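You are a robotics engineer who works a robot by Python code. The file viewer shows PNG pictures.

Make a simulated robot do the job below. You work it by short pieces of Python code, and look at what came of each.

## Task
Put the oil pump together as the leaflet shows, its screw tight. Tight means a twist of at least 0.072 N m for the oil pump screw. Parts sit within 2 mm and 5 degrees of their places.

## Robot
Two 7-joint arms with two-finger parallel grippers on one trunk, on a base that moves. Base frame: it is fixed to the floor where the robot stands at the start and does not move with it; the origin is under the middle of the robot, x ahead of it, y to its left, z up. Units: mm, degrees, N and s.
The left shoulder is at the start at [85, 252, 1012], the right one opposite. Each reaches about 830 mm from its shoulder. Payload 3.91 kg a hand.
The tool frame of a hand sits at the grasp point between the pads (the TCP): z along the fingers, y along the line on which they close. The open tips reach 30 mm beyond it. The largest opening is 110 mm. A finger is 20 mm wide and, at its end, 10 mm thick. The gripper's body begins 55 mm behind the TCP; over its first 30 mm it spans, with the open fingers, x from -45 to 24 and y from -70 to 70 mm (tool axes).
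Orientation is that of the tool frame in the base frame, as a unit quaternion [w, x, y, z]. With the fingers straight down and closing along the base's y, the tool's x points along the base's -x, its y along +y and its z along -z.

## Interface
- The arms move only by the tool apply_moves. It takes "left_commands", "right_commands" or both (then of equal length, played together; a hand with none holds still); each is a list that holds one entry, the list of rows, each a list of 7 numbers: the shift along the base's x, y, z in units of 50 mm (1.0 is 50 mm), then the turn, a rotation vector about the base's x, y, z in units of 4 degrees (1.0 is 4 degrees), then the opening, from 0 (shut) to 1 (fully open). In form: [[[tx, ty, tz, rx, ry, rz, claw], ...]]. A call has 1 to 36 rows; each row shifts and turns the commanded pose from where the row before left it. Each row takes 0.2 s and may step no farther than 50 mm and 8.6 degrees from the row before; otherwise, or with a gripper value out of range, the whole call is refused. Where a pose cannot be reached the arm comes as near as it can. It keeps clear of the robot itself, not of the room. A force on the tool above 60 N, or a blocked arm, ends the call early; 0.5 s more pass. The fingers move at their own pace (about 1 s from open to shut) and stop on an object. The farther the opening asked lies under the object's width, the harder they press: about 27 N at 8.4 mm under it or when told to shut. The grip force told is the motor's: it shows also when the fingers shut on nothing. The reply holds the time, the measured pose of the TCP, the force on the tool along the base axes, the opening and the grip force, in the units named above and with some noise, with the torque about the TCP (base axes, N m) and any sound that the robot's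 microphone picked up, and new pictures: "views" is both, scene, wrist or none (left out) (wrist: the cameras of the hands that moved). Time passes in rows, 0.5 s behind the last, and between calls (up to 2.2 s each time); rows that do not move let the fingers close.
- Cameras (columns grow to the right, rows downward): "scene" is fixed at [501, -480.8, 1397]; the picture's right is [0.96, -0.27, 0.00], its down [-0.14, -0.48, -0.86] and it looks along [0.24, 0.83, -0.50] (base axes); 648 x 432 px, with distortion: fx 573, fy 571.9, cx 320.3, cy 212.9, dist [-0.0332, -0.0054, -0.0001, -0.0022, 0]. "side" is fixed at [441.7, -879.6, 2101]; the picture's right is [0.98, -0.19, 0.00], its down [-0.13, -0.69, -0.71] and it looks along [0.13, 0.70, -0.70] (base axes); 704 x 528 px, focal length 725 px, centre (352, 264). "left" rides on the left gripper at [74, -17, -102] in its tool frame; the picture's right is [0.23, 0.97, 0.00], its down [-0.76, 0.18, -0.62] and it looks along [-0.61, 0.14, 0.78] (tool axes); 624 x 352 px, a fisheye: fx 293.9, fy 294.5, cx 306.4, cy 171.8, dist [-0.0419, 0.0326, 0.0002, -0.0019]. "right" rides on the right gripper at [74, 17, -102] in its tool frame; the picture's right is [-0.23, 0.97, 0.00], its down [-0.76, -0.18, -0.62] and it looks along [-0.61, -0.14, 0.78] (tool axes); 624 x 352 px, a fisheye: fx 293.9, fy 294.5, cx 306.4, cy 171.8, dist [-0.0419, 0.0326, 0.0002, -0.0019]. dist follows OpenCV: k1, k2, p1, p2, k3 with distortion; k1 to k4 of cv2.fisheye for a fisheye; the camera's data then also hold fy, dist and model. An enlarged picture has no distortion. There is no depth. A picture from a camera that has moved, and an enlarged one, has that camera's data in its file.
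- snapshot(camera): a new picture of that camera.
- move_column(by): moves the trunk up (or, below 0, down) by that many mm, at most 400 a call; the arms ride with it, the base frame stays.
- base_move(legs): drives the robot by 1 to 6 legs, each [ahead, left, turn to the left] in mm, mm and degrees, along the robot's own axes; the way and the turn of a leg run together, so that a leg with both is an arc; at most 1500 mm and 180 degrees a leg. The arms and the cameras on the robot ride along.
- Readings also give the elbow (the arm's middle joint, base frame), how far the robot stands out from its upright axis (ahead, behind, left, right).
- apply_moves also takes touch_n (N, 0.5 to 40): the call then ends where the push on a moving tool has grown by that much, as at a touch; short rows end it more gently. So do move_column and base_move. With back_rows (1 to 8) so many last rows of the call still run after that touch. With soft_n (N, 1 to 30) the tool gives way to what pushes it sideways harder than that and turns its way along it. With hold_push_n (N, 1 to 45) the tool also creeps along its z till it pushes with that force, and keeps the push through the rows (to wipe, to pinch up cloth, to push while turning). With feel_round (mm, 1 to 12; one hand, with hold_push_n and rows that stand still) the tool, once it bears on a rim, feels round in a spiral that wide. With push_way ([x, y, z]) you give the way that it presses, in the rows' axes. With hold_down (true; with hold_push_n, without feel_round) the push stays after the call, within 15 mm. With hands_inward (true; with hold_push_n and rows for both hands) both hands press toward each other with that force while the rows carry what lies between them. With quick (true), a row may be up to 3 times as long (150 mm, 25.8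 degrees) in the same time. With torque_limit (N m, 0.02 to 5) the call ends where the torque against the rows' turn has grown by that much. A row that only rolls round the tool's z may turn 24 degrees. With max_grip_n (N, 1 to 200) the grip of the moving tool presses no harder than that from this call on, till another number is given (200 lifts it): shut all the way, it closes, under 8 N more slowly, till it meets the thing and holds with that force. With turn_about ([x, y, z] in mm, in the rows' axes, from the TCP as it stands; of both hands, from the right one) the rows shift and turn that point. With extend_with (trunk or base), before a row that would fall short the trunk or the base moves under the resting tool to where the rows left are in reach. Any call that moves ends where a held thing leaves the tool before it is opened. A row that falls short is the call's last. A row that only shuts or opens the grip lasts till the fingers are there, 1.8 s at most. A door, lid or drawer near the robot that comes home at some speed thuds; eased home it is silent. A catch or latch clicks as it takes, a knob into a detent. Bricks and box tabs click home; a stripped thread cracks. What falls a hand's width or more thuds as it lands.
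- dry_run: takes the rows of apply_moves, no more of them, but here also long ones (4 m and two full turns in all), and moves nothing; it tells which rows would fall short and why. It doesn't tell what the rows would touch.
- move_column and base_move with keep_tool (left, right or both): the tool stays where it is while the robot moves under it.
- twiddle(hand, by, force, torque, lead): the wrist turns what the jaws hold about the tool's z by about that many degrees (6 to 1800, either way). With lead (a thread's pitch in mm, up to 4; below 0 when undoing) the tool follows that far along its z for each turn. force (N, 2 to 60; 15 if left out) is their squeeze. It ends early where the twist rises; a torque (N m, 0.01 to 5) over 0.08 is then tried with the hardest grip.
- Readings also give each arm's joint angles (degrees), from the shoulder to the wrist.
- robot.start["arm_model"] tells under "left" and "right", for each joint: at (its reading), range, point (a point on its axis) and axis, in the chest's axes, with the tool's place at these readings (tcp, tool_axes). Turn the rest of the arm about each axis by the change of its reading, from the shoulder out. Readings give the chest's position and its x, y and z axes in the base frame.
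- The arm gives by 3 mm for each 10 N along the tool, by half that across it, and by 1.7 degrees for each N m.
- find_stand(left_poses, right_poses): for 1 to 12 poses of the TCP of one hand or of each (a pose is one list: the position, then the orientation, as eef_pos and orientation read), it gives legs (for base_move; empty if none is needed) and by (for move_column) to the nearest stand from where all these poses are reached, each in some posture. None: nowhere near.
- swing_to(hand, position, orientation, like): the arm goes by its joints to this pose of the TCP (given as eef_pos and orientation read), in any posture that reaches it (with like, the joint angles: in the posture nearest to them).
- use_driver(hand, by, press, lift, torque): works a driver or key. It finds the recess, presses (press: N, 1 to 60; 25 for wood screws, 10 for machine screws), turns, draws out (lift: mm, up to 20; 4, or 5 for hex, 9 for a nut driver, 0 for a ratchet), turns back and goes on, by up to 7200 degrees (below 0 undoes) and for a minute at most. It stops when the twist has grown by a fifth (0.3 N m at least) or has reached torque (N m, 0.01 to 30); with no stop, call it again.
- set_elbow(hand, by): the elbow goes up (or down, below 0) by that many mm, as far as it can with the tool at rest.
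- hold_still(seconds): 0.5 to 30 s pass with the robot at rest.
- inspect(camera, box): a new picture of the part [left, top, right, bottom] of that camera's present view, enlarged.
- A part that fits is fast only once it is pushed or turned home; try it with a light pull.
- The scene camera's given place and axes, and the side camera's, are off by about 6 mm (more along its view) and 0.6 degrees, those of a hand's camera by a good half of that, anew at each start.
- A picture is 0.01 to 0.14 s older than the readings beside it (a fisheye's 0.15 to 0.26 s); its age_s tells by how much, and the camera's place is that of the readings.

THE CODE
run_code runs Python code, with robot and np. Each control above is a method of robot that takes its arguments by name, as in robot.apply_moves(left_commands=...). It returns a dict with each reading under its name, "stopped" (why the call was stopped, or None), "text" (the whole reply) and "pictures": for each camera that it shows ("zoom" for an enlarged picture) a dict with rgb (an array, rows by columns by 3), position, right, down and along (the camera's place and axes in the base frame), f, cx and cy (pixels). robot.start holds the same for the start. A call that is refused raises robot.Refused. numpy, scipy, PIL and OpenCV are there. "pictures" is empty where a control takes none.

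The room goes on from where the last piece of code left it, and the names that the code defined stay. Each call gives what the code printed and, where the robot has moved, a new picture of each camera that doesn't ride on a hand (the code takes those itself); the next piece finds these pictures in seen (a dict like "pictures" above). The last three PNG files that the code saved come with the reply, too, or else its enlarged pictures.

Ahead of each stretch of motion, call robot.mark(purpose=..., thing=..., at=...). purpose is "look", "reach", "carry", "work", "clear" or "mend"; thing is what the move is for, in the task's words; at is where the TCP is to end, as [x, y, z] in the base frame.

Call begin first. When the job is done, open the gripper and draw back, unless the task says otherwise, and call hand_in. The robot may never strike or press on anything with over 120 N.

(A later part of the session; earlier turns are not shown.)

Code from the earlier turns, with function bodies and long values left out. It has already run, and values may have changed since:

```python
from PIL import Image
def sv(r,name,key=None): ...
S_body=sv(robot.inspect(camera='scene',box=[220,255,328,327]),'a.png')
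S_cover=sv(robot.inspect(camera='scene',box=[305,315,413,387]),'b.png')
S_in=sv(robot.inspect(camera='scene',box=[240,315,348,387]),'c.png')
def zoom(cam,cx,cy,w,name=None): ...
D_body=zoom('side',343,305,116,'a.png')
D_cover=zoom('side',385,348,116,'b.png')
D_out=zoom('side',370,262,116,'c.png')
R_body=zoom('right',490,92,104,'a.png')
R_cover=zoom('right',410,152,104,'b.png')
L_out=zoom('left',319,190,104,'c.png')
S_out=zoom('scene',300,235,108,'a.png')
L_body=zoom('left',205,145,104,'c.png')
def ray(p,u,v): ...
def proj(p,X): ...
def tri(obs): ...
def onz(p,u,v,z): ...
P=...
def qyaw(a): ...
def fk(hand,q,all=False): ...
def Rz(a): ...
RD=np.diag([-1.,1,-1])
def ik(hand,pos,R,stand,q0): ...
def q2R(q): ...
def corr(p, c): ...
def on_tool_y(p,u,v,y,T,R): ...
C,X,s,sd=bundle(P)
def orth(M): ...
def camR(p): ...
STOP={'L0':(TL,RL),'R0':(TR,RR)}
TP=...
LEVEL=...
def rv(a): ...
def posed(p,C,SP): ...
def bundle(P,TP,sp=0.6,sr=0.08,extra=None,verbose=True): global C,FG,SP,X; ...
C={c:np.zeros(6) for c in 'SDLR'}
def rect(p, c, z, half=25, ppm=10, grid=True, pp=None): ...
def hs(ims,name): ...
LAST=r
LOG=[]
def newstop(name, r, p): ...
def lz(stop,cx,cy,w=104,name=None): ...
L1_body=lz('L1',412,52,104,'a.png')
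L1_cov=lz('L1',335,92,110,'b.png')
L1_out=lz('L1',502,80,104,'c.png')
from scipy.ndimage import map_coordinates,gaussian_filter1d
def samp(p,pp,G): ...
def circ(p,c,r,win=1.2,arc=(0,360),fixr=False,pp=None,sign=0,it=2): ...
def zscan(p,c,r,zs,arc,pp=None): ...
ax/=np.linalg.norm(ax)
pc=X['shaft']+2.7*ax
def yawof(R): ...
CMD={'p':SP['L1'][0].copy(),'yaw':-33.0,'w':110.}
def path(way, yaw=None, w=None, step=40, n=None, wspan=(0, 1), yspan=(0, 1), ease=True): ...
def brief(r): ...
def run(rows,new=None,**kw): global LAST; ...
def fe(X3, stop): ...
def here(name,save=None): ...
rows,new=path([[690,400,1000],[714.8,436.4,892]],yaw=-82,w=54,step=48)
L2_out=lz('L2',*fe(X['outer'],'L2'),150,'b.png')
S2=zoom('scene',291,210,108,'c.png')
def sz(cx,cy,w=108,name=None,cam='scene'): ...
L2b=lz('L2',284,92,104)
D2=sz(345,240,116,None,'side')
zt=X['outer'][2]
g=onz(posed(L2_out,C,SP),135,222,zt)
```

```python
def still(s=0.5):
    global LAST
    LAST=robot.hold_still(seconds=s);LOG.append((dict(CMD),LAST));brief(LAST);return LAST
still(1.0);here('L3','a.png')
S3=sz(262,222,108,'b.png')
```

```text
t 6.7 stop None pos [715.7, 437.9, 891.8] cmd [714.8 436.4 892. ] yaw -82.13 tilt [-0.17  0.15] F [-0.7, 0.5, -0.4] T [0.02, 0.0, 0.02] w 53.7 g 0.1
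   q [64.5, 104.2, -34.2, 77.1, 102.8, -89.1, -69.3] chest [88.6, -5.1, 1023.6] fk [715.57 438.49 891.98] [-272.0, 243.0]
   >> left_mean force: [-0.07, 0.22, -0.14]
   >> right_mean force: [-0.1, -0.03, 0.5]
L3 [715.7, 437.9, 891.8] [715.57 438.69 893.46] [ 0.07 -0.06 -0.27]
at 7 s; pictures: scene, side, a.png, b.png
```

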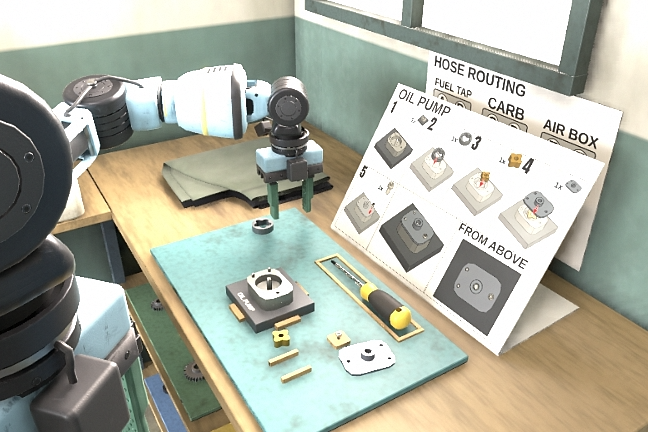

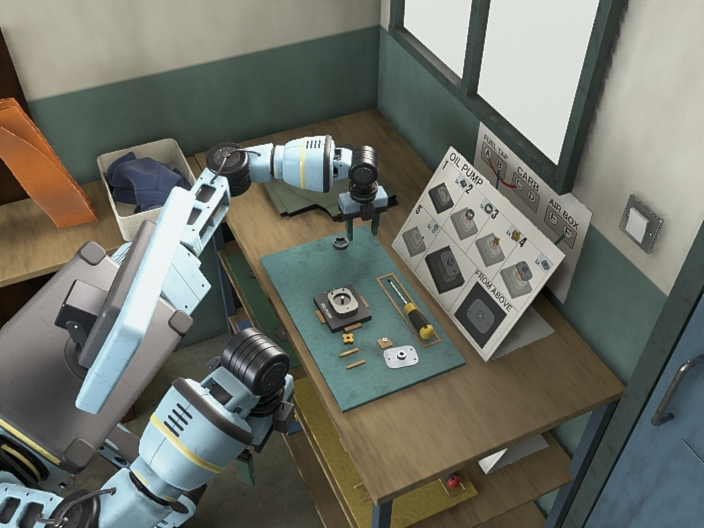

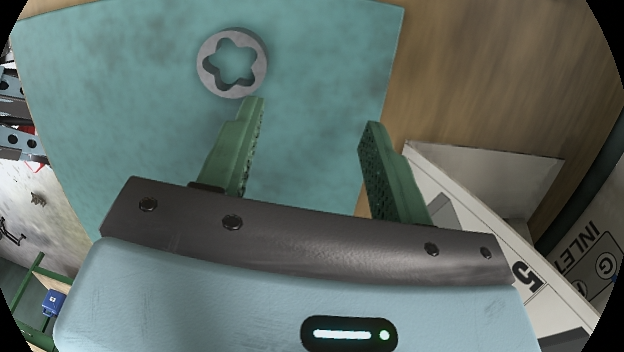

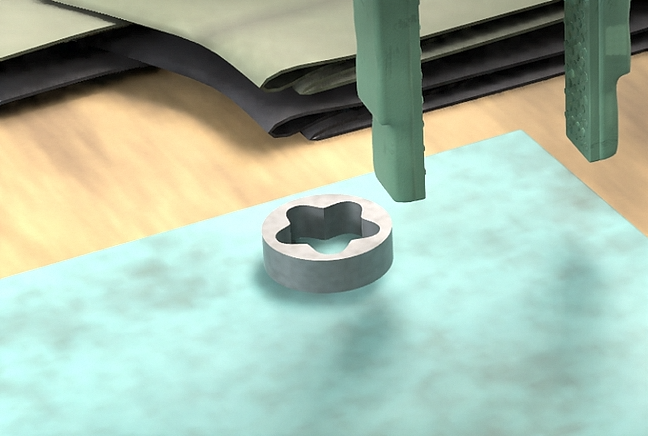

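```python
L3o=lz('L3',232,64,104);D3=sz(345,240,116,None,'side')
L3f=lz('L3',312,125,150,'b.png');L3m=lz('L3',400,90,180)
P['outer2']=[]
for p in (L3o,S3,D3):
    c,r,e,n,uv=circ(p,[660.6,447.6,zt],20.5,win=2,it=3);print(p['cam'],c,r,e,n);P['outer2'].append((p,*uv))
LEVEL.append(('outer','outer2'))
P['matFL'].append((L3m,280,107));L3m['sig']=2
TP+=[(L2_out,131,281,'L3','in',1,-1,53.7),(L2_out,529,368,'L3','in',1,1,53.7),(L2_out,484,482,'L3','in',-1,1,53.7)];L2_out['stop']='L3'
TP+=[(S2,251,271,'L3','in',-1,-1,53.7),(S2,415,236,'L3','in',-1,1,53.7),(S2,392,206,'L3','in',1,1,53.7)]
bundle(P,TP)
def lobes(p,c,n,r0,r1,pp=None,arc=(0,360)):
    pp=pp or posed(p,C,SP);th=np.radians(np.arange(arc[0],arc[1],1.5));rr=np.arange(r0,r1,.03)
    G=np.stack([c[0]+np.outer(np.cos(th),rr),c[1]+np.outer(np.sin(th),rr),np.full((len(th),len(rr)),c[2])],-1)
    I,ok=samp(p,pp,G);g=np.linalg.norm(gaussian_filter1d(I,5,axis=1,order=1,mode='nearest'),axis=-1);g=np.minimum(g,np.percentile(g,97))
    from scipy.optimize import minimize
    def sc(x):
        a=n*(th-np.radians(x[0]));r=x[1]+x[2]*np.cos(a)+x[3]*np.cos(2*a)+x[4]*np.cos(th)+x[5]*np.sin(th)
        return -map_coordinates(g,[np.arange(len(th)),(r-r0)/.03],order=1).mean()
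    m=(r0+r1)/2
    x0=min(([a,m+d,b,0,0,0] for a in np.arange(0,360/n,1.) for d in (-.6,-.3,0,.3,.6) for b in (2.1,2.4,2.7)),key=sc)
    s=minimize(sc,x0,method='Powell');return s.x
for p in (L3o,S3,D3): print(lobes(p,X['outer2'],5,10.5,18.5))
for p in (S_in,D_cover,L1_cov): print(lobes(p,X['inner'],4,7.5,15.5))
hs([rect(p,X['outer2'],X['outer2'][2],24,9) for p in (L3o,S3,D3)],'a.png')
```

```text
L [662.1  448.46 844.  ] 20.52973616732155 0.0005893423280092236 120
S [660.63 447.51 844.  ] 20.449444692410818 0.06017352885447025 67
D [660.6  448.25 844.  ] 20.53046179914357 0.061054999335912186 84
S [ 0.96 -5.31  2.47  0.38  0.5   0.11] [1.13 1.06 1.4  0.06 0.07 0.09]
D [ 5.12  4.37 -0.64 -0.3  -0.28 -0.57] [2.45 2.31 2.7  0.08 0.08 0.1 ]
L [-0.31 -2.68 -4.24  0.18 -0.5  -0.06] [0.32 0.28 0.57 0.1  0.09 0.06]
R [-6.97  0.33  6.84 -0.24 -0.12  0.05] [0.34 0.32 0.54 0.12 0.11 0.07]
FG [-0.36  0.93 -0.03] cost 76.50201529763223
L0 [-0.12  0.04 -0.02  0.01  0.01  0.07]
L1 [ 0.81 -0.31 -0.18  0.01 -0.01 -0.15]
L3 [-0.53 -0.05 -0.2   0.01 -0.01 -0.03]
R0 [-0.3   0.34  0.36 -0.02 -0.02  0.02]
shaft [628.24 223.28 880.8 ] [0.45 0.42 0.67] [1.0, 1.0, 0.6, 0.7, 0.9]
dA [608.06 245.41 878.39] [0.43 0.42 0.65] [0.1, 0.5, 0.3, 0.4, 0.2]
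dB [635.1  252.76 878.36] [0.45 0.43 0.65] [0.5, 0.2, 1.0, 0.3, 0.5]
hole [635.76 196.19 871.84] [0.47 0.43 0.67] [0.1, 0.4, 0.3, 0.1]
cboss [732.87  68.31 845.41] [0.63 0.48 0.75] [0.2, 0.2, 0.7, 0.5]
c_scr [704.63  66.57 835.47] [0.6  0.46 0.73] [0.4, 0.4, 0.6, 0.2]
c_d1 [758.74  83.78 835.46] [0.66 0.49 0.74] [0.4, 0.7, 0.8, 0.4]
c_d2 [760.4   55.83 835.48] [0.67 0.5  0.74] [0.3, 0.7, 0.8, 0.4]
screw [704.65 112.19 847.21] [0.58 0.45 0.73] [0.6, 0.3, 1.2, 0.4]
outer [715.88 436.95 843.38] [0.55 0.59 0.67] [0.4, 0.6, 0.2, 0.2]
inner [625.59 134.42 843.38] [0.5  0.42 0.67] [0.4, 0.2, 0.4]
matFL [741.37 514.49 830.09] [0.59 0.66 0.75] [0.5, 1.1, 0.3, 0.7, 2.6]
tip [753.34 302.98 836.91] [0.58 0.53 0.75] [0.7, 1.6, 1.5, 0.4, 0.8]
fr1 [724.97 311.87 834.94] [0.54 0.52 0.73] [1.0, 1.2, 0.8, 0.6, 1.5]
fr3 [786.38  84.66 834.87] [0.7  0.52 0.75] [0.7, 2.7, 2.8]
plateFL [660.94 291.17 848.74] [0.49 0.47 0.67] [0.7, 0.7, 1.2, 0.7, 1.1]
plateNL [566.28 266.4  848.58] [0.45 0.45 0.67] [1.1, 1.2, 1.7]
plateNR [594.12 161.1  848.78] [0.48 0.41 0.68] [0.8, 0.8, 0.2, 1.0]
bar1 [600.87  89.79 838.85] [0.52 0.52 0.74] [0.7, 1.4, 0.3]
bar2 [609.95  55.   838.67] [0.54 0.55 0.75] [0.2, 0.3, 0.0]
pocket [627.72 226.01 871.89] [0.45 0.42 0.66] [0.3, 0.3, 0.5, 0.7, 0.3]
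outer2 [661.72 448.33 843.38] [0.51 0.54 0.67] [0.1, 0.4, 0.7]
[array([-0.3, -1. ]), array([-1.2,  3.5]), array([-1.3, -0.5]), array([0.7, 0.2]), array([-0.7, -0.6]), array([ 1. , -0.7]), array([-0.1,  1.9]), array([-0.5, -1. ]), array([ 2.6, -3.2]), array([-1.1, -0.8]), array([0.3, 0.8]), array([ 1.1, -1.4]), array([ 0.5, -2.7]), array([ 0.1, -0.7]), array([ 1.4, -1.5]), array([0.7, 0.9])]
[47.77 14.7   2.53 -0.2   0.01 -0.  ]
[47.68 14.67  2.59 -0.18 -0.05 -0.18]
[48.02 14.61  2.55 -0.16 -0.12  0.37]
[41.5  11.65  2.56 -0.02 -0.11  0.02]
[41.51 11.65  2.54  0.02  0.04 -0.02]
[41.39 11.54  2.56  0.01  0.08  0.02]
at 7 s; pictures: b.png, a.png
```

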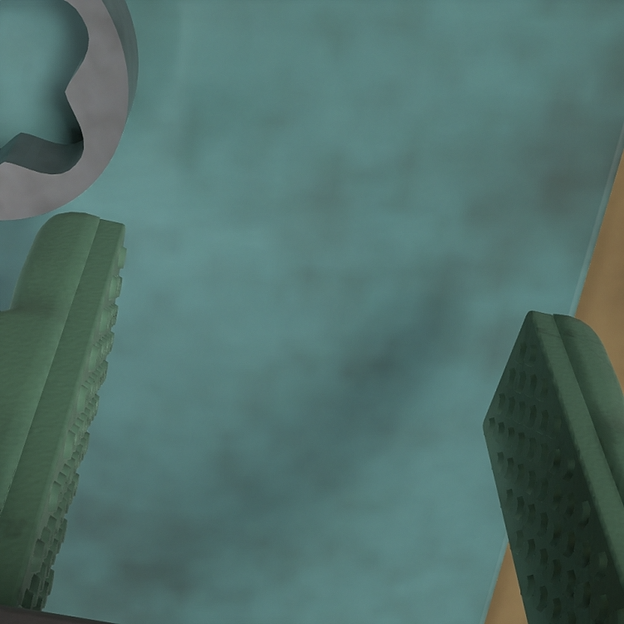

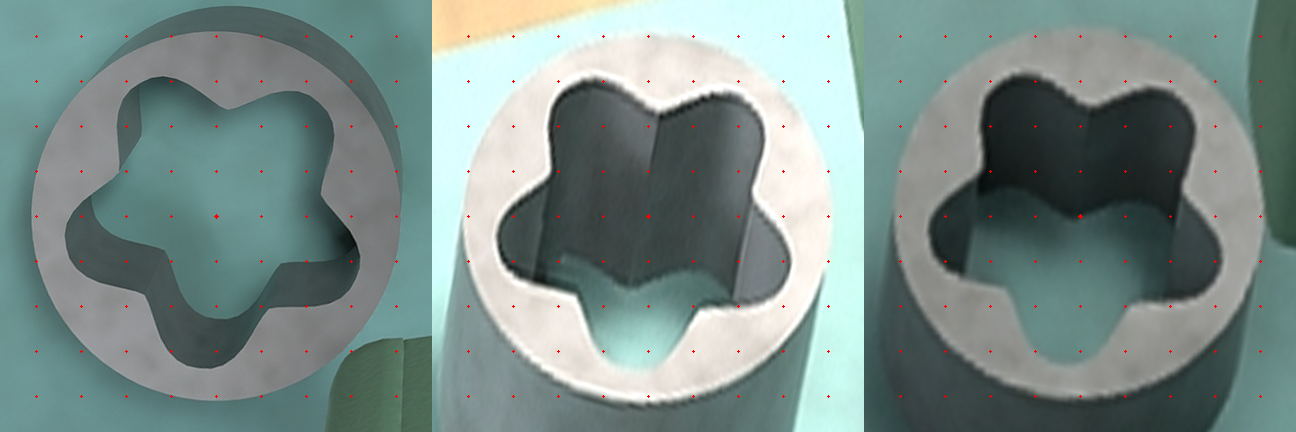

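```python
CMD['p']=SP['L3'][0].copy();CMD['yaw']=yawof(SP['L3'][1]);print(CMD)
g=X['outer2']+[0,0,24.0]
robot.mark(purpose='reach',thing='outer rotor',at=list(map(float,g)))
rows,new=path([[g[0],g[1],891],g],yaw=-84,w=50,step=18)
run(rows,new);here('L4')
L4o=lz('L4',*fe(X['outer2'],'L4'),150,'a.png');S4=sz(262,215,108,'b.png')
print(circ(L4o,X['outer2'],20.5,win=2,it=3)[:4],X['outer2'])
```

```text
{'p': array([715.11, 438.25, 892.43]), 'yaw': np.float64(-82.02991857182455), 'w': 54}
t 8.2 stop None pos [661.8, 449.3, 866.7] cmd [661.72 448.33 867.38] yaw -83.68 tilt [0. 0.] F [0.2, 0.0, -0.1] T [-0.01, 0.01, -0.02] w 50.8 g 0.1
   q [72.4, 115.1, -54.0, 90.7, 110.1, -76.7, -70.6] chest [88.7, -5.1, 1023.6] fk [661.41 448.64 866.74] [-272.0, 243.0]
   >> left joints allow a turn about the tool's z of: [100.0, -270.0]
L4 [661.8, 449.3, 866.7] [660.84 447.48 867.48] [-0.03  0.02 -0.12]
(array([661.42, 449.22, 843.38]), np.float64(20.21678829994613), 0.017749468307304284, 113) [661.72 448.33 843.38]
at 8 s; pictures: scene, side, a.png, b.png
```

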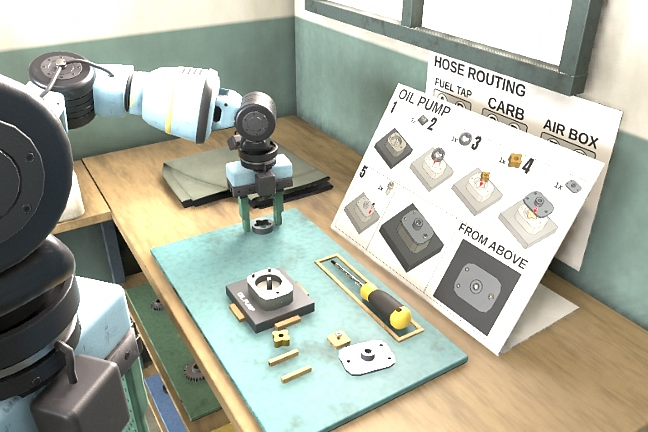

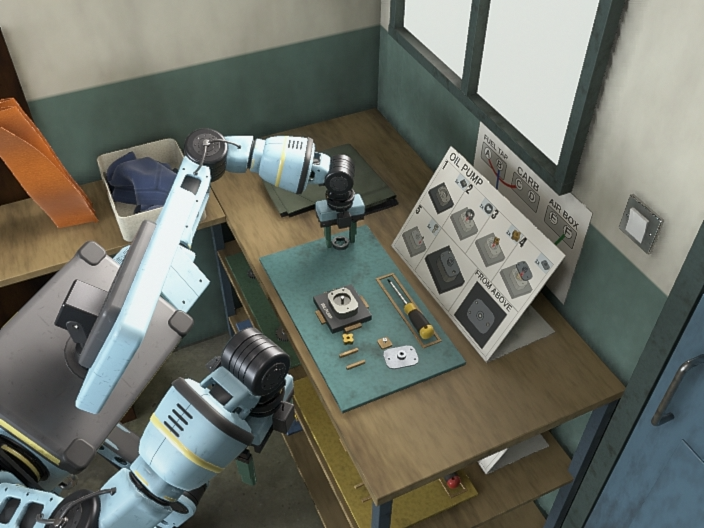

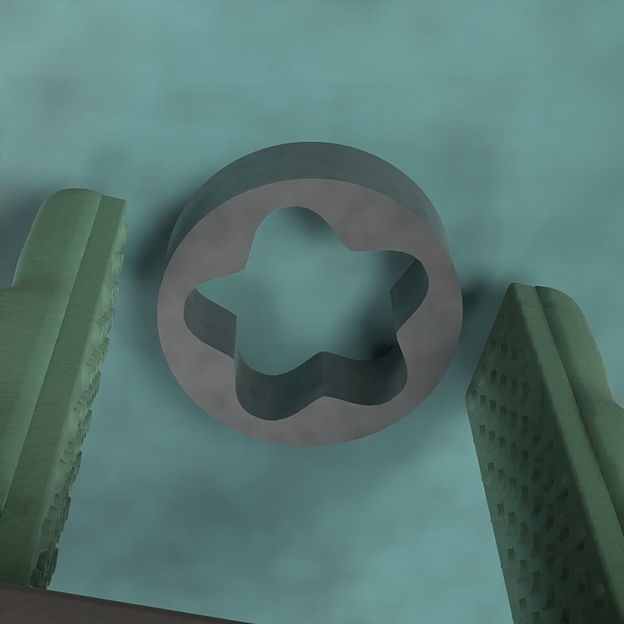

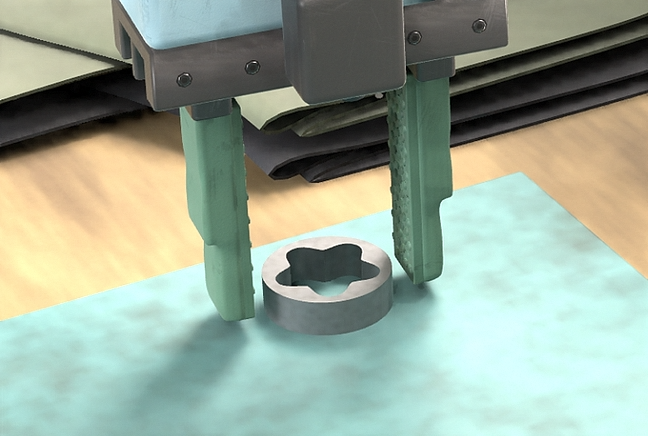

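```python
def grip(w,**kw):
    return run([[0,0,0,0,0,0,max(w,0)/110]],{'w':w},**kw)
grip(30);here('L5')
L5o=lz('L5',*fe(X['outer2'],'L5'),104,'a.png');S5=sz(262,215,108,'b.png')
def circ3(p,c,r,pp=None,**kw):
    # known radius: scale along the ray
    pp=pp or posed(p,C,SP);c1,r1,e,n,uv=circ(p,c,r,pp=pp,**kw)
    return pp['position']+(c1-pp['position'])*r/r1,c1,r1,e,n,uv
o=circ3(L5o,X['outer2'],20.5,win=2,it=3);print(o)
T,R=SP['L5'];ring_t=R.T@(o[0]-T);print('ring in tool',ring_t,lobes(L5o,o[0],5,10.5,18.5),yawof(R))
print(circ(S5,X['outer2'],20.5)[:4])
```

```text
t 8.8 stop None pos [661.8, 449.3, 866.8] cmd [661.72 448.33 867.38] yaw -83.68 tilt [0.16 0.01] F [-0.1, 0.5, -0.2] T [0.02, -0.02, 0.02] w 40.0 g 26.8
   q [72.4, 115.1, -54.0, 90.7, 110.1, -76.7, -70.6] chest [88.6, -5.1, 1023.6] fk [661.31 448.64 866.75] [-272.0, 243.0]
   >> left_mean force: [-0.27, 0.25, -0.1]
   >> right_mean force: [-0.01, 0.31, -0.08]
   >> left joints allow a turn about the tool's z of: [100.0, -270.0]
L5 [661.8, 449.3, 866.8] [661.01 447.4  867.61] [-0.04 -0.12 -0.12]
(array([661.42, 448.21, 843.48]), array([661.44, 448.16, 843.38]), np.float64(20.51549621805433), 0.01701740629437687, 116, array([306.43, 324.39]))
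ring in tool [-0.15 -0.05 23.73] [47.93 14.7   2.54 -0.22 -0.02  0.01] -83.61440397048226
(array([661.19, 448.11, 843.38]), np.float64(20.465419780426355), 0.09599770541205643, 78)
at 9 s; pictures: scene, side, a.png, b.png
```

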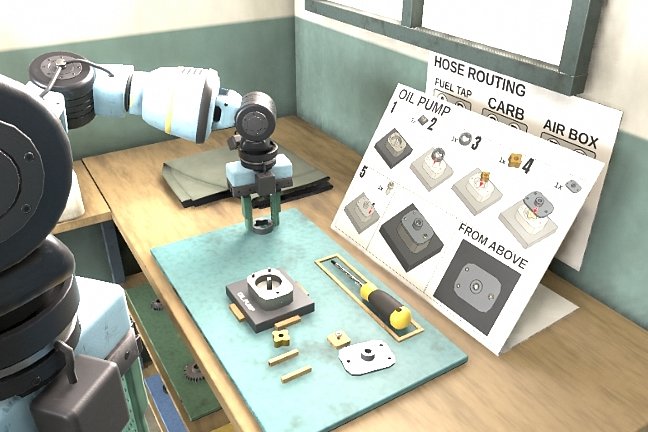

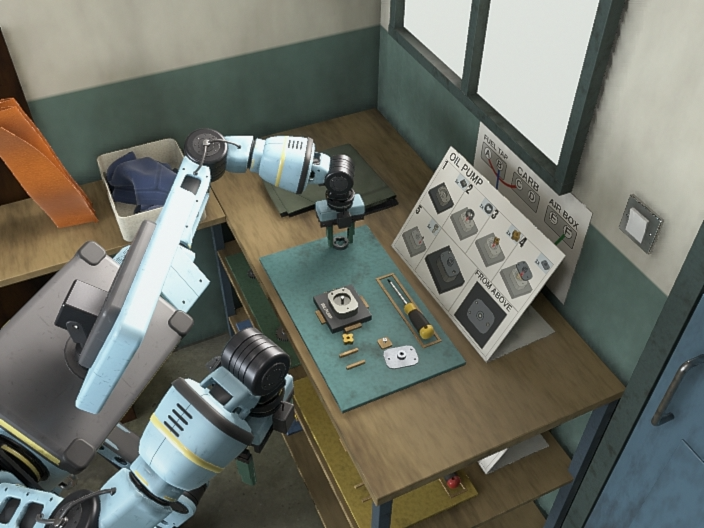

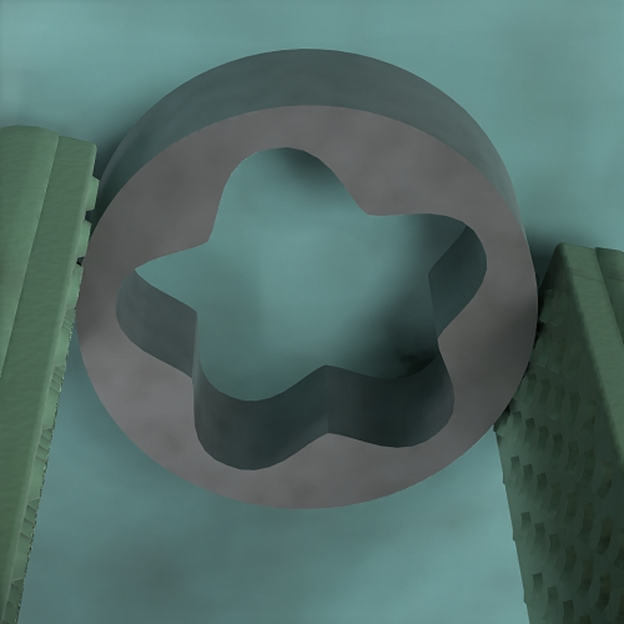

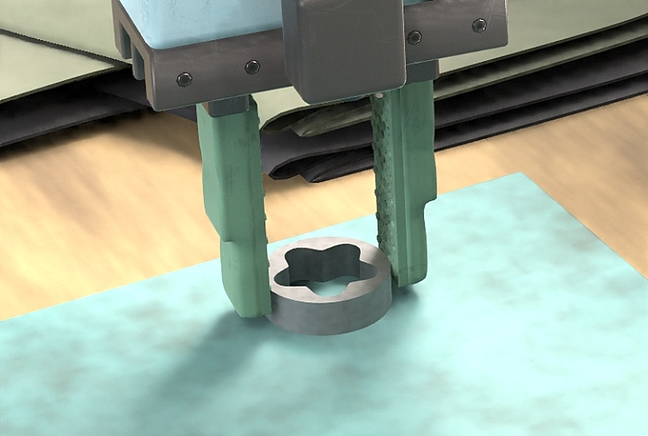

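```python
def settle(rows,n=1): return rows+[[0,0,0,0,0,0,rows[-1][6]]]*n
def sync(s): CMD['p']=SP[s][0].copy();CMD['yaw']=float(yawof(SP[s][1]))
sync('L5');pk=X['pocket'];c0=CMD['p']
robot.mark(purpose='carry',thing='outer rotor',at=[float(pk[0]),float(pk[1]),903.])
rows,new=path([[c0[0],c0[1],935],[pk[0],pk[1]+20,950],[pk[0],pk[1],923]],yaw=CMD['yaw']+21.2,step=40)
print(robot.dry_run(left_commands=[rows])['text'])
run(settle(rows),new);here('L6','c.png')
L6o=lz('L6',*fe(pk+[0,0,14],'L6'),170,'a.png');S6=sz(268,275,108,'b.png')
T,R=SP['L6'];o=circ3(L6o,T+R@ring_t,20.5,win=1.5,it=3);print(o,R.T@(o[0]-T),lobes(L6o,o[0],5,10.5,18.5))
print('pocket',circ(L6o,pk,20.55,win=2,it=3,arc=(20,190))[:4],pk)
print('scene ring',circ(S6,o[0],20.5,win=1.5)[:4],'pocket',circ(S6,pk,20.55)[:4])
```

```text
every row is in reach
t 11.3 stop None pos [627.8, 224.7, 923.1] cmd [627.72 226.01 923.  ] yaw -62.83 tilt [-0.26  0.02] F [-0.4, 0.6, -0.5] T [0.01, 0.01, -0.01] w 40.0 g 26.7
   q [43.8, 112.6, -7.5, 113.4, 111.6, -83.2, -11.0] chest [88.7, -5.0, 1023.5] fk [627.16 225.96 922.47] [-272.0, 243.0]
   >> left joints allow a turn about the tool's z of: [160.0, -200.0]
L6 [627.8, 224.7, 923.1] [627.07 224.82 923.15] [ 0.08 -0.13 -0.06]
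(array([627.4 , 224.53, 899.31]), array([627.36, 224.57, 899.39]), np.float64(20.486761616177606), 0.03918344442162436, 108, array([297.75, 385.76])) [-0.24 -0.02 23.81] [68.76 14.72  2.56 -0.2   0.    0.01]
pocket (array([627.46, 223.68, 871.89]), np.float64(20.18675028149898), 0.04119577706548583, 82) [627.72 226.01 871.89]
scene ring (array([627.12, 225.62, 899.31]), np.float64(20.509523790357708), 0.09506058619474445, 81) pocket (array([627.71, 225.95, 871.89]), np.float64(20.59949381928184), 0.05284091040219252, 60)
at 11 s; pictures: scene, side, c.png, a.png, b.png
```

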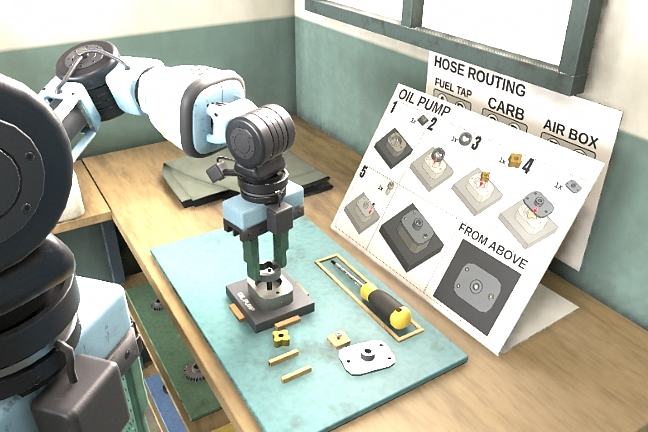

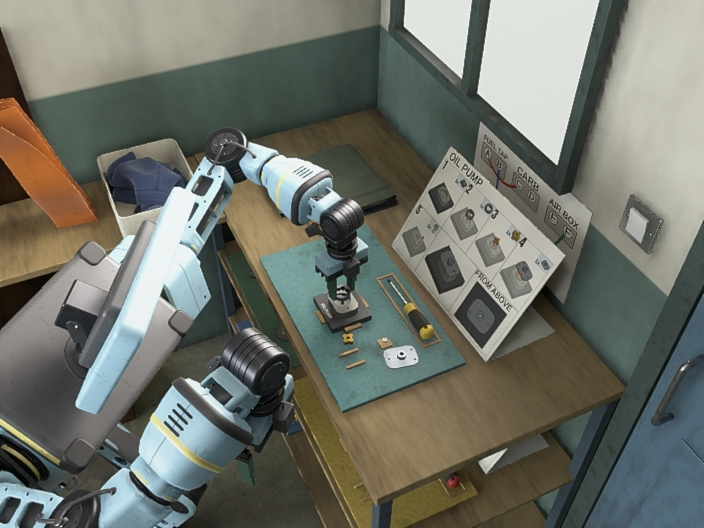

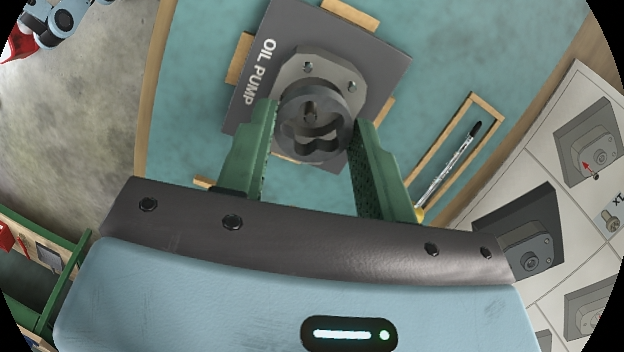

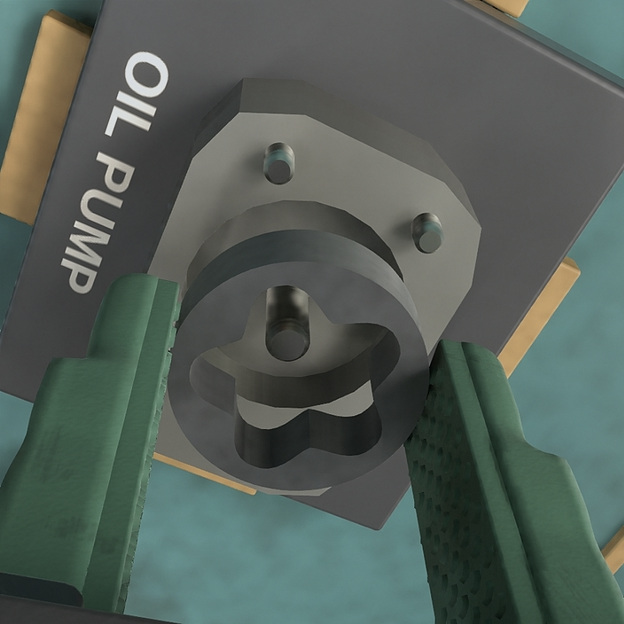

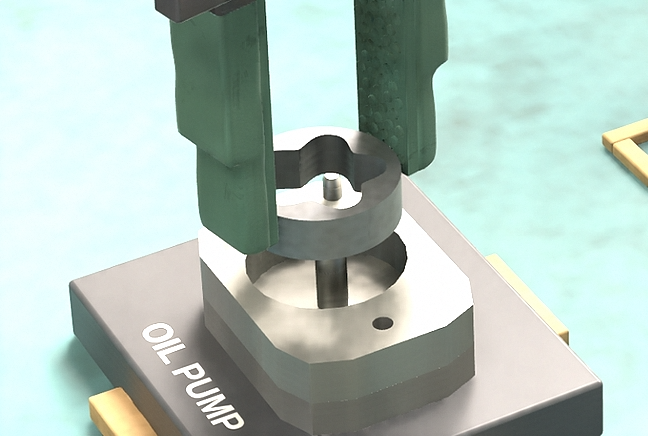

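```python
L6p=lz('L6',*fe(pk+[0,0,6],'L6'),112)
for k,(u,v),r0 in (('dA',(279,170),1.8),('dB',(430,239),1.8),('shaft',(289,342),3.0)):
    g=onz(posed(L6o,C,SP),u,v,X[k][2]);o=circ(L6p,g,r0,win=.5);print(k,g-X[k],o[0]-X[k],o[1:4]);P[k].append((L6p,*o[4]))
o=circ(L6p,pk+[0,-2,0],20.5,win=1.2,it=2);print('pocket',o[:4])
P['ring6']=[(L6o,*circ(L6o,T+R@ring_t,20.5)[4]),(S6,*circ(S6,T+R@ring_t+[0,1,0],20.5)[4])]
hs([rect(L6p,pk,pk[2],32,10),rect(L6p,pk,X['dA'][2],32,10)],'a.png')
bundle(P,TP,verbose=False)
print(C['L'],SP['L6'][0]-STOP['L6'][0]);T,R=SP['L6']
for k in ('dA','dB','shaft','pocket','ring6'): print(k,X[k],[round(float(np.linalg.norm(proj(posed(p,C,SP),X[k])-[u,w])),1) for p,u,w in P[k]])
print(R.T@(X['ring6']-T),circ3(L6o,X['ring6'],20.5)[:3],circ(L6p,X['pocket'],20.5,win=1.)[:4])
```

```text
dA [-0.19 -2.54  0.  ] [-0.05 -2.9   0.  ] (np.float64(1.958035234769062), 0.027787143902898825, 82)
dB [-1.11 -2.46  0.  ] [-0.73 -2.91  0.  ] (np.float64(1.827814039694388), 0.05719139007179097, 94)
shaft [-0.52 -1.21  0.  ] [-0.43 -1.14  0.  ] (np.float64(3.5047790454102743), 0.03356650076733647, 55)
pocket (array([627.35, 223.64, 871.89]), np.float64(20.192360382736627), 0.04584102831709025, 74)
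[ 0.01 -2.66 -4.69  0.17 -0.53 -0.04] [-0.16  1.9   1.03]
dA [607.97 244.42 878.54] [0.3, 0.5, 0.8, 1.3, 1.2, 1.0]
dB [634.75 251.74 878.46] [1.3, 0.6, 1.0, 1.6, 1.3, 1.2]
shaft [628.39 223.13 879.86] [1.0, 1.1, 0.5, 3.2, 0.8, 1.5]
pocket [627.68 225.34 871.62] [0.3, 0.3, 0.5, 0.8, 0.4]
ring6 [627.7  225.75 898.69] [1.2, 1.9]
[-1.06  0.08 25.46] (array([627.09, 226.66, 900.8 ]), array([627.91, 225.74, 898.69]), np.float64(20.831573374585595)) (array([627.62, 225.13, 871.62]), np.float64(20.419640003760733), 0.04376670454078102, 74)
at 11 s; pictures: a.png
```

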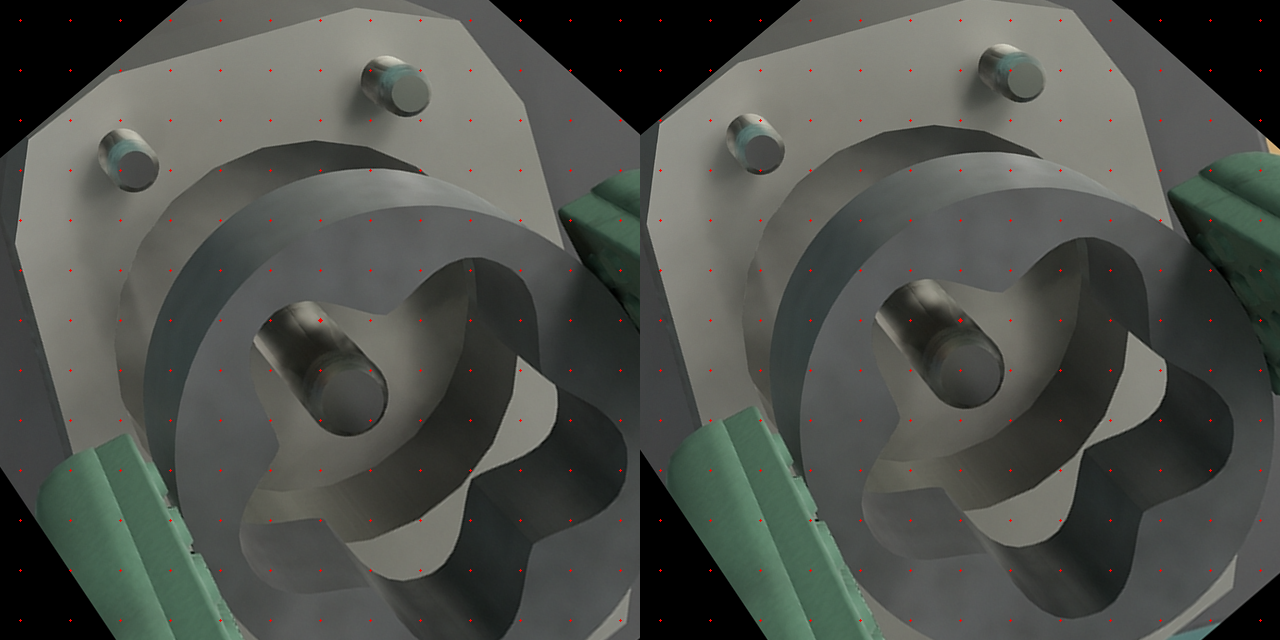

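```python
for k in ('dA','dB','shaft'): P[k].pop()
del P['ring6']
bundle(P,TP,verbose=False)
print(len(rows))
still(0.5);here('L7');pk=X['pocket'];T,R=SP['L7']
L7p=lz('L7',*fe(pk+[0,0,12],'L7'),124,'b.png');S7=sz(268,275,108)
o=circ3(L7p,T+R@ring_t,20.5,win=1.5,it=3);print(o[:5],R.T@(o[0]-T),lobes(L7p,o[0],5,10.5,18.5))
print('scene ring',circ(S7,o[0],20.5,win=1.5)[:4],'pocket',circ(S7,pk,20.55)[:4])
print('pocket',circ(L7p,pk+[0,-1.5,0],20.5,win=1.4,it=3)[:4],pk)
hs([rect(L7p,pk,pk[2],32,10),rect(L7p,pk,X['dA'][2],32,10)],'a.png')
```

```text
11
t 11.8 stop None pos [628.0, 224.6, 923.1] cmd [627.72 226.01 923.  ] yaw -62.83 tilt [-0.32 -0.08] F [0.4, 0.6, -0.7] T [0.01, 0.0, -0.03] w 40.0 g 27.5
   q [43.8, 112.6, -7.5, 113.4, 111.6, -83.1, -11.0] chest [88.7, -5.1, 1023.5] fk [627.38 225.58 922.54] [-272.0, 243.0]
   >> left_mean force: [0.29, 0.22, -0.53]
   >> right_mean force: [-0.28, 0.04, -0.27]
L7 [628.0, 224.6, 923.1] [627.13 224.69 923.1 ] [ 0.02 -0.04 -0.04]
(array([627.48, 224.38, 899.18]), array([627.41, 224.46, 899.37]), np.float64(20.47058974769601), 0.03971784653095156, 113) [-0.24 -0.06 23.92] [68.81 14.7   2.55 -0.21 -0.02  0.  ]
scene ring (array([627.35, 225.77, 899.18]), np.float64(20.523943219794084), 0.09889323650077486, 86) pocket (array([627.7 , 225.94, 871.89]), np.float64(20.593296731865586), 0.05329987742771891, 61)
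pocket (array([628.  , 224.81, 871.89]), np.float64(20.611180518953642), 0.04026486076364577, 83) [627.72 226.01 871.89]
at 12 s; pictures: scene, side, b.png, a.png
```

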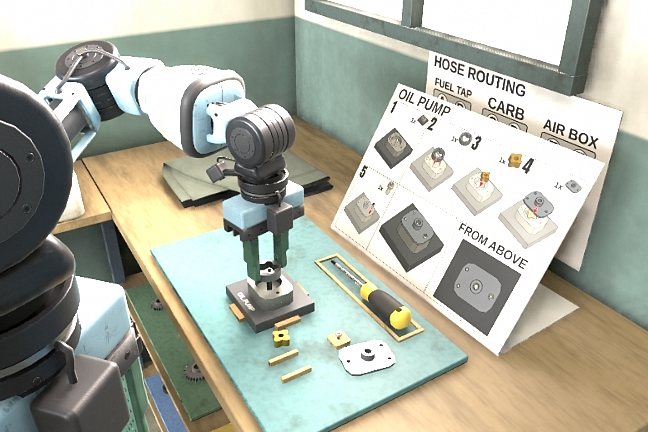

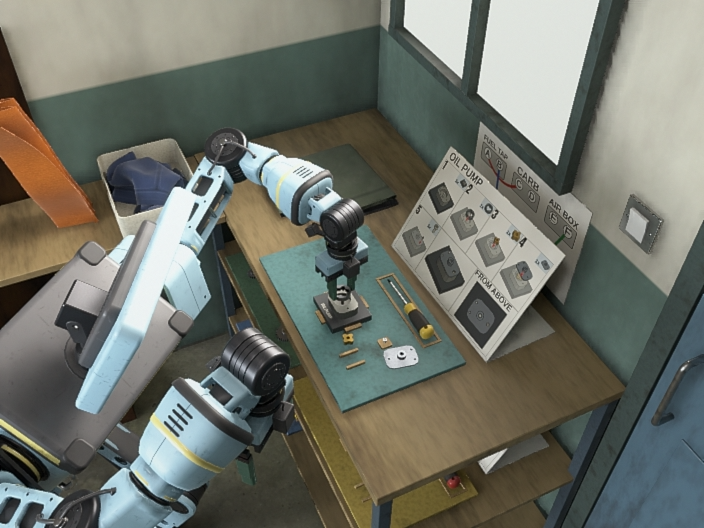

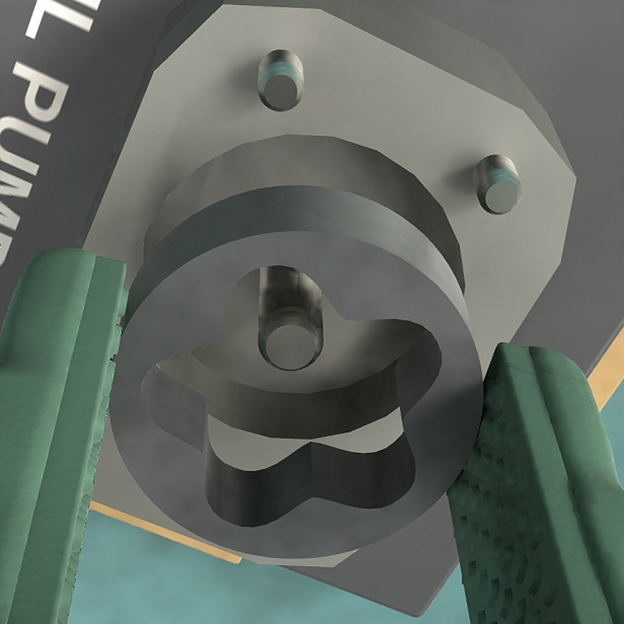

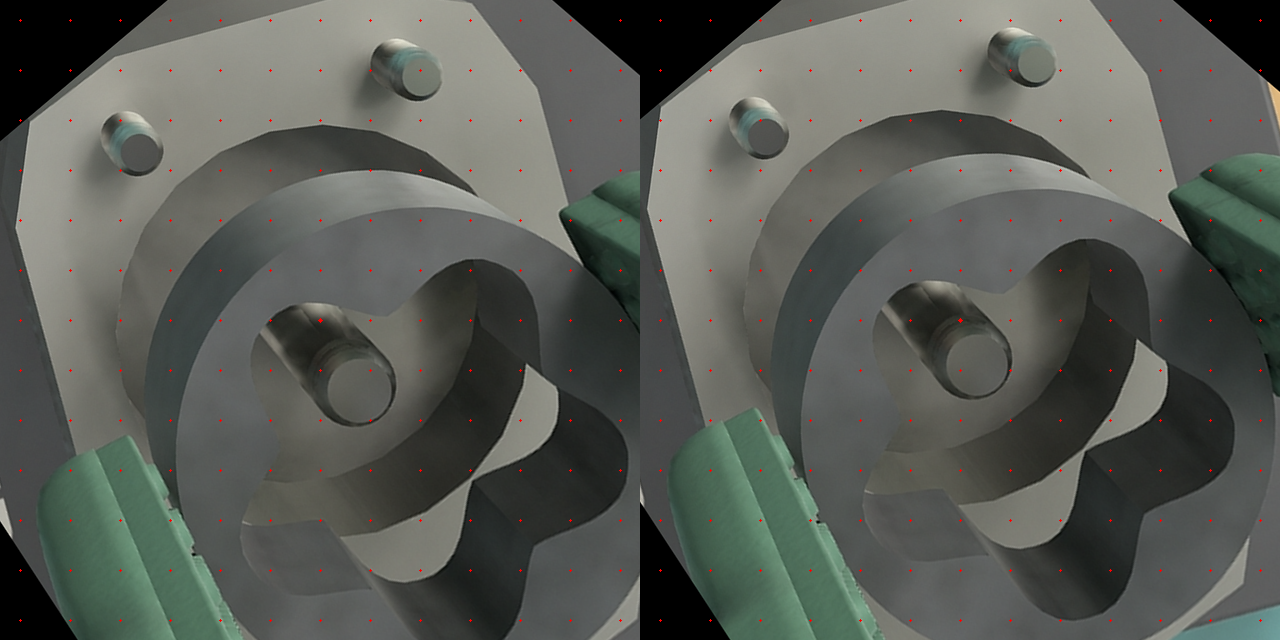

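```python
P['pocket'].append((L7p,*circ(L7p,pk+[.3,-1.2,0],20.6)[4]))
for k,(u,v) in (('dA',(280.5,91)),('dB',(502,196)),('shaft',(291.5,346))): P[k].append((L7p,u,v))
L7p['sig']=1.2
def settle(rows,n=3): return rows+[[0,0,0,0,0,0,rows[-1][6]]]*n
def rel(d,dyaw=0,w=None,n=None,step=8,st=3,ease=True,**kw):
    rows,new=path([CMD['p']+np.array(d,float)],yaw=CMD['yaw']+dyaw,w=w,n=n,step=step,ease=ease)
    return run(settle(rows,st),new,**kw)
sync('L7');rel([.45,.3,-13.5],dyaw=.3,st=4)
def ringcheck(s):
    global Lp,Sp,T,R
    here(s);T,R=SP[s]
    Lp=lz(s,*fe(pk+[0,0,8],s),130,'a.png');Sp=sz(268,280,108,'b.png')
    o=circ3(Lp,T+R@ring_t,20.5,win=1.5,it=3);print(o[:5],R.T@(o[0]-T),lobes(Lp,o[0],5,10.5,18.5))
    print('scene ring',circ(Sp,[pk[0],pk[1],o[0][2]],20.5,win=1.5)[:4],'pocket',circ(Sp,pk,20.6,fixr=True,arc=(200,340),win=.6)[:4])
    print('pocket',circ(Lp,[o[0][0],o[0][1],pk[2]],20.62,win=.7,it=2,fixr=True)[:4],pk)
    for k in ('dA','dB'):
        c=circ(Lp,X[k]+np.r_[o[0][:2]-pk[:2],0],1.85,win=.5);print(k,c[0]-X[k]+pk,c[1:4])
ringcheck('L8')
```

```text
t 13.3 stop None pos [628.5, 224.8, 910.6] cmd [628.02 224.95 909.6 ] yaw -62.42 tilt [ 0.04 -0.16] F [0.2, 0.0, -0.3] T [-0.01, 0.03, 0.01] w 40.0 g 27.1
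   q [43.4, 111.7, -8.6, 114.0, 110.0, -81.6, -10.1] chest [88.7, -5.1, 1023.5] fk [628.67 225.17 909.78] [-272.0, 243.0]
   >> left_mean force: [-0.06, 0.1, -0.36]
   >> right_mean force: [-0.06, 0.01, -0.06]
   >> left joints allow a turn about the tool's z of: [160.0, -200.0]
L8 [628.5, 224.8, 910.6] [627.84 223.9  909.82] [-0.01 -0.17  0.02]
(array([628.15, 224.19, 886.64]), array([628.22, 224.12, 886.48]), np.float64(20.525621294201077), 0.019900073933930784, 112) [-0.09 -0.04 23.57] [69.17 14.7   2.55 -0.2  -0.01  0.02]
scene ring (array([628.6 , 224.8 , 886.64]), np.float64(20.483241645999698), 0.06736986492243346, 77) pocket (array([627.73, 225.9 , 871.89]), 20.6, 0.06321848189888613, 103)
pocket (array([627.32, 224.54, 871.89]), 20.62, 0.06359762588026285, 61) [627.72 226.01 871.89]
dA [627.36 224.47 871.89] (np.float64(1.9811945819136694), 0.05064394222405588, 103)
dB [627.4  224.39 871.89] (np.float64(1.8890765694324465), 0.05120567092353434, 100)
at 13 s; pictures: scene, side, a.png, b.png
```

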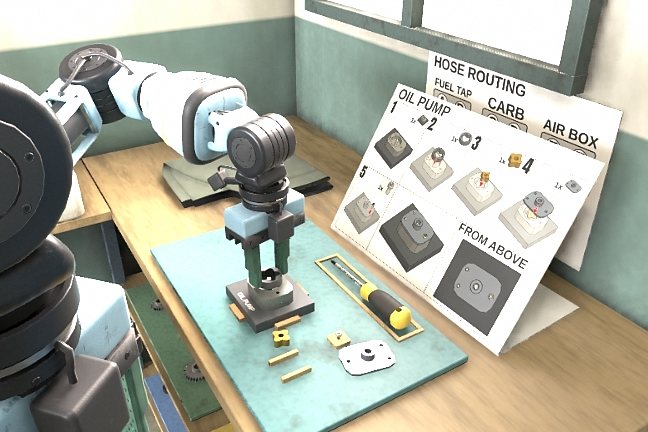

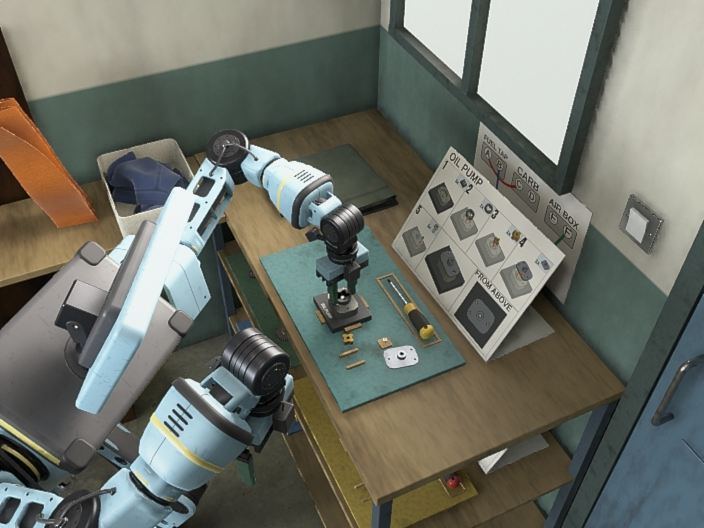

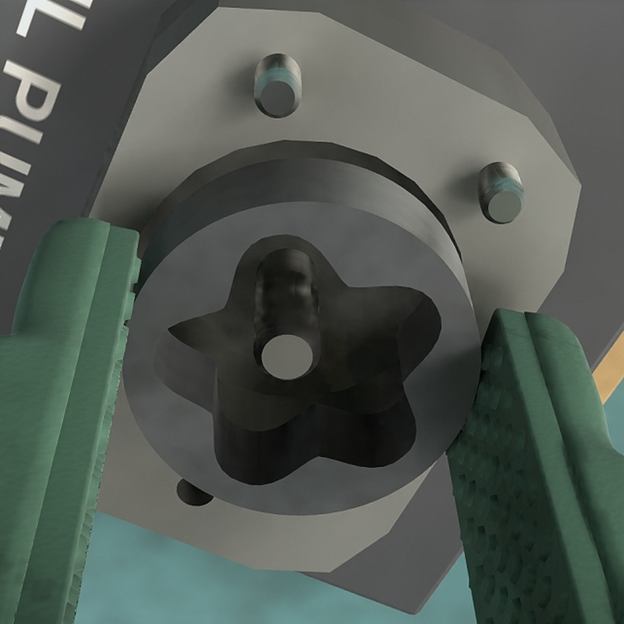

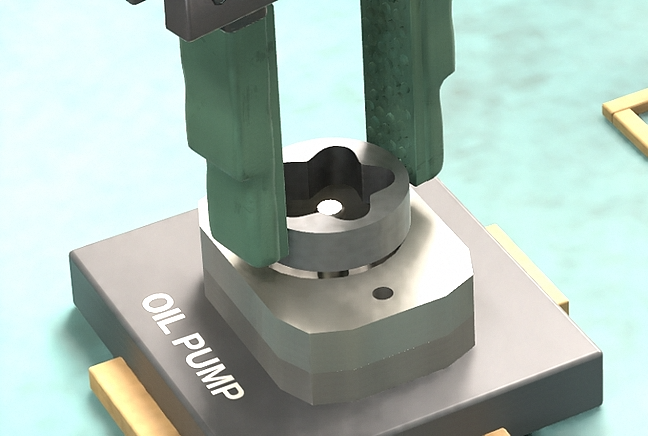

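```python
sync('L8');g=CMD['w']/110
def drows(ds,dyaw=0):
    rows=[[*map(float,np.array(d)/50),0,0,(dyaw/4 if i==0 else 0),max(CMD['w'],0)/110] for i,d in enumerate(ds)]
    return rows,{'p':CMD['p']+np.sum(ds,0),'yaw':CMD['yaw']+dyaw}
rows,new=drows([[-.95,.5,-.6],[0,0,-.6]]+[[0,0,-1.0]]*6)
run(settle(rows),new,touch_n=4)
ringcheck('L9')
```

```text
t 15.7 stop None pos [627.6, 224.8, 903.1] cmd [627.22 224.85 903.01] yaw -62.42 tilt [ 0.1  -0.06] F [0.2, 0.5, 1.4] T [0.02, -0.02, 0.02] w 40.0 g 26.9
   q [43.8, 111.3, -9.9, 114.6, 109.1, -80.8, -9.8] chest [88.6, -5.1, 1023.5] fk [627.66 226.13 902.39] [-272.0, 243.0]
   >> left_mean force: [0.43, 0.04, 0.35]
   >> right_mean force: [0.24, -0.21, -0.16]
   >> left joints allow a turn about the tool's z of: [160.0, -200.0]
L9 [627.6, 224.8, 903.1] [628.58 226.22 902.86] [-0.11 -0.07  0.12]
(array([628.14, 225.37, 879.29]), array([628.16, 225.35, 879.25]), np.float64(20.506815900672553), 0.01939893844269136, 108) [-0.13 -0.04 23.69] [69.   14.72  2.56 -0.19  0.03 -0.01]
scene ring (array([627.34, 224.87, 879.29]), np.float64(20.38949052802783), 0.06957019115589347, 63) pocket (array([627.69, 225.9 , 871.89]), 20.6, 0.07128599707890615, 100)
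pocket (array([628.47, 225.09, 871.89]), 20.62, 0.0748185100992913, 59) [627.72 226.01 871.89]
dA [628.66 225.11 871.89] (np.float64(1.9842204246567892), 0.042831740816757224, 94)
dB [628.15 225.43 871.89] (np.float64(2.4040150485996232), 0.07654933463770419, 87)
at 16 s; pictures: scene, side, a.png, b.png
```

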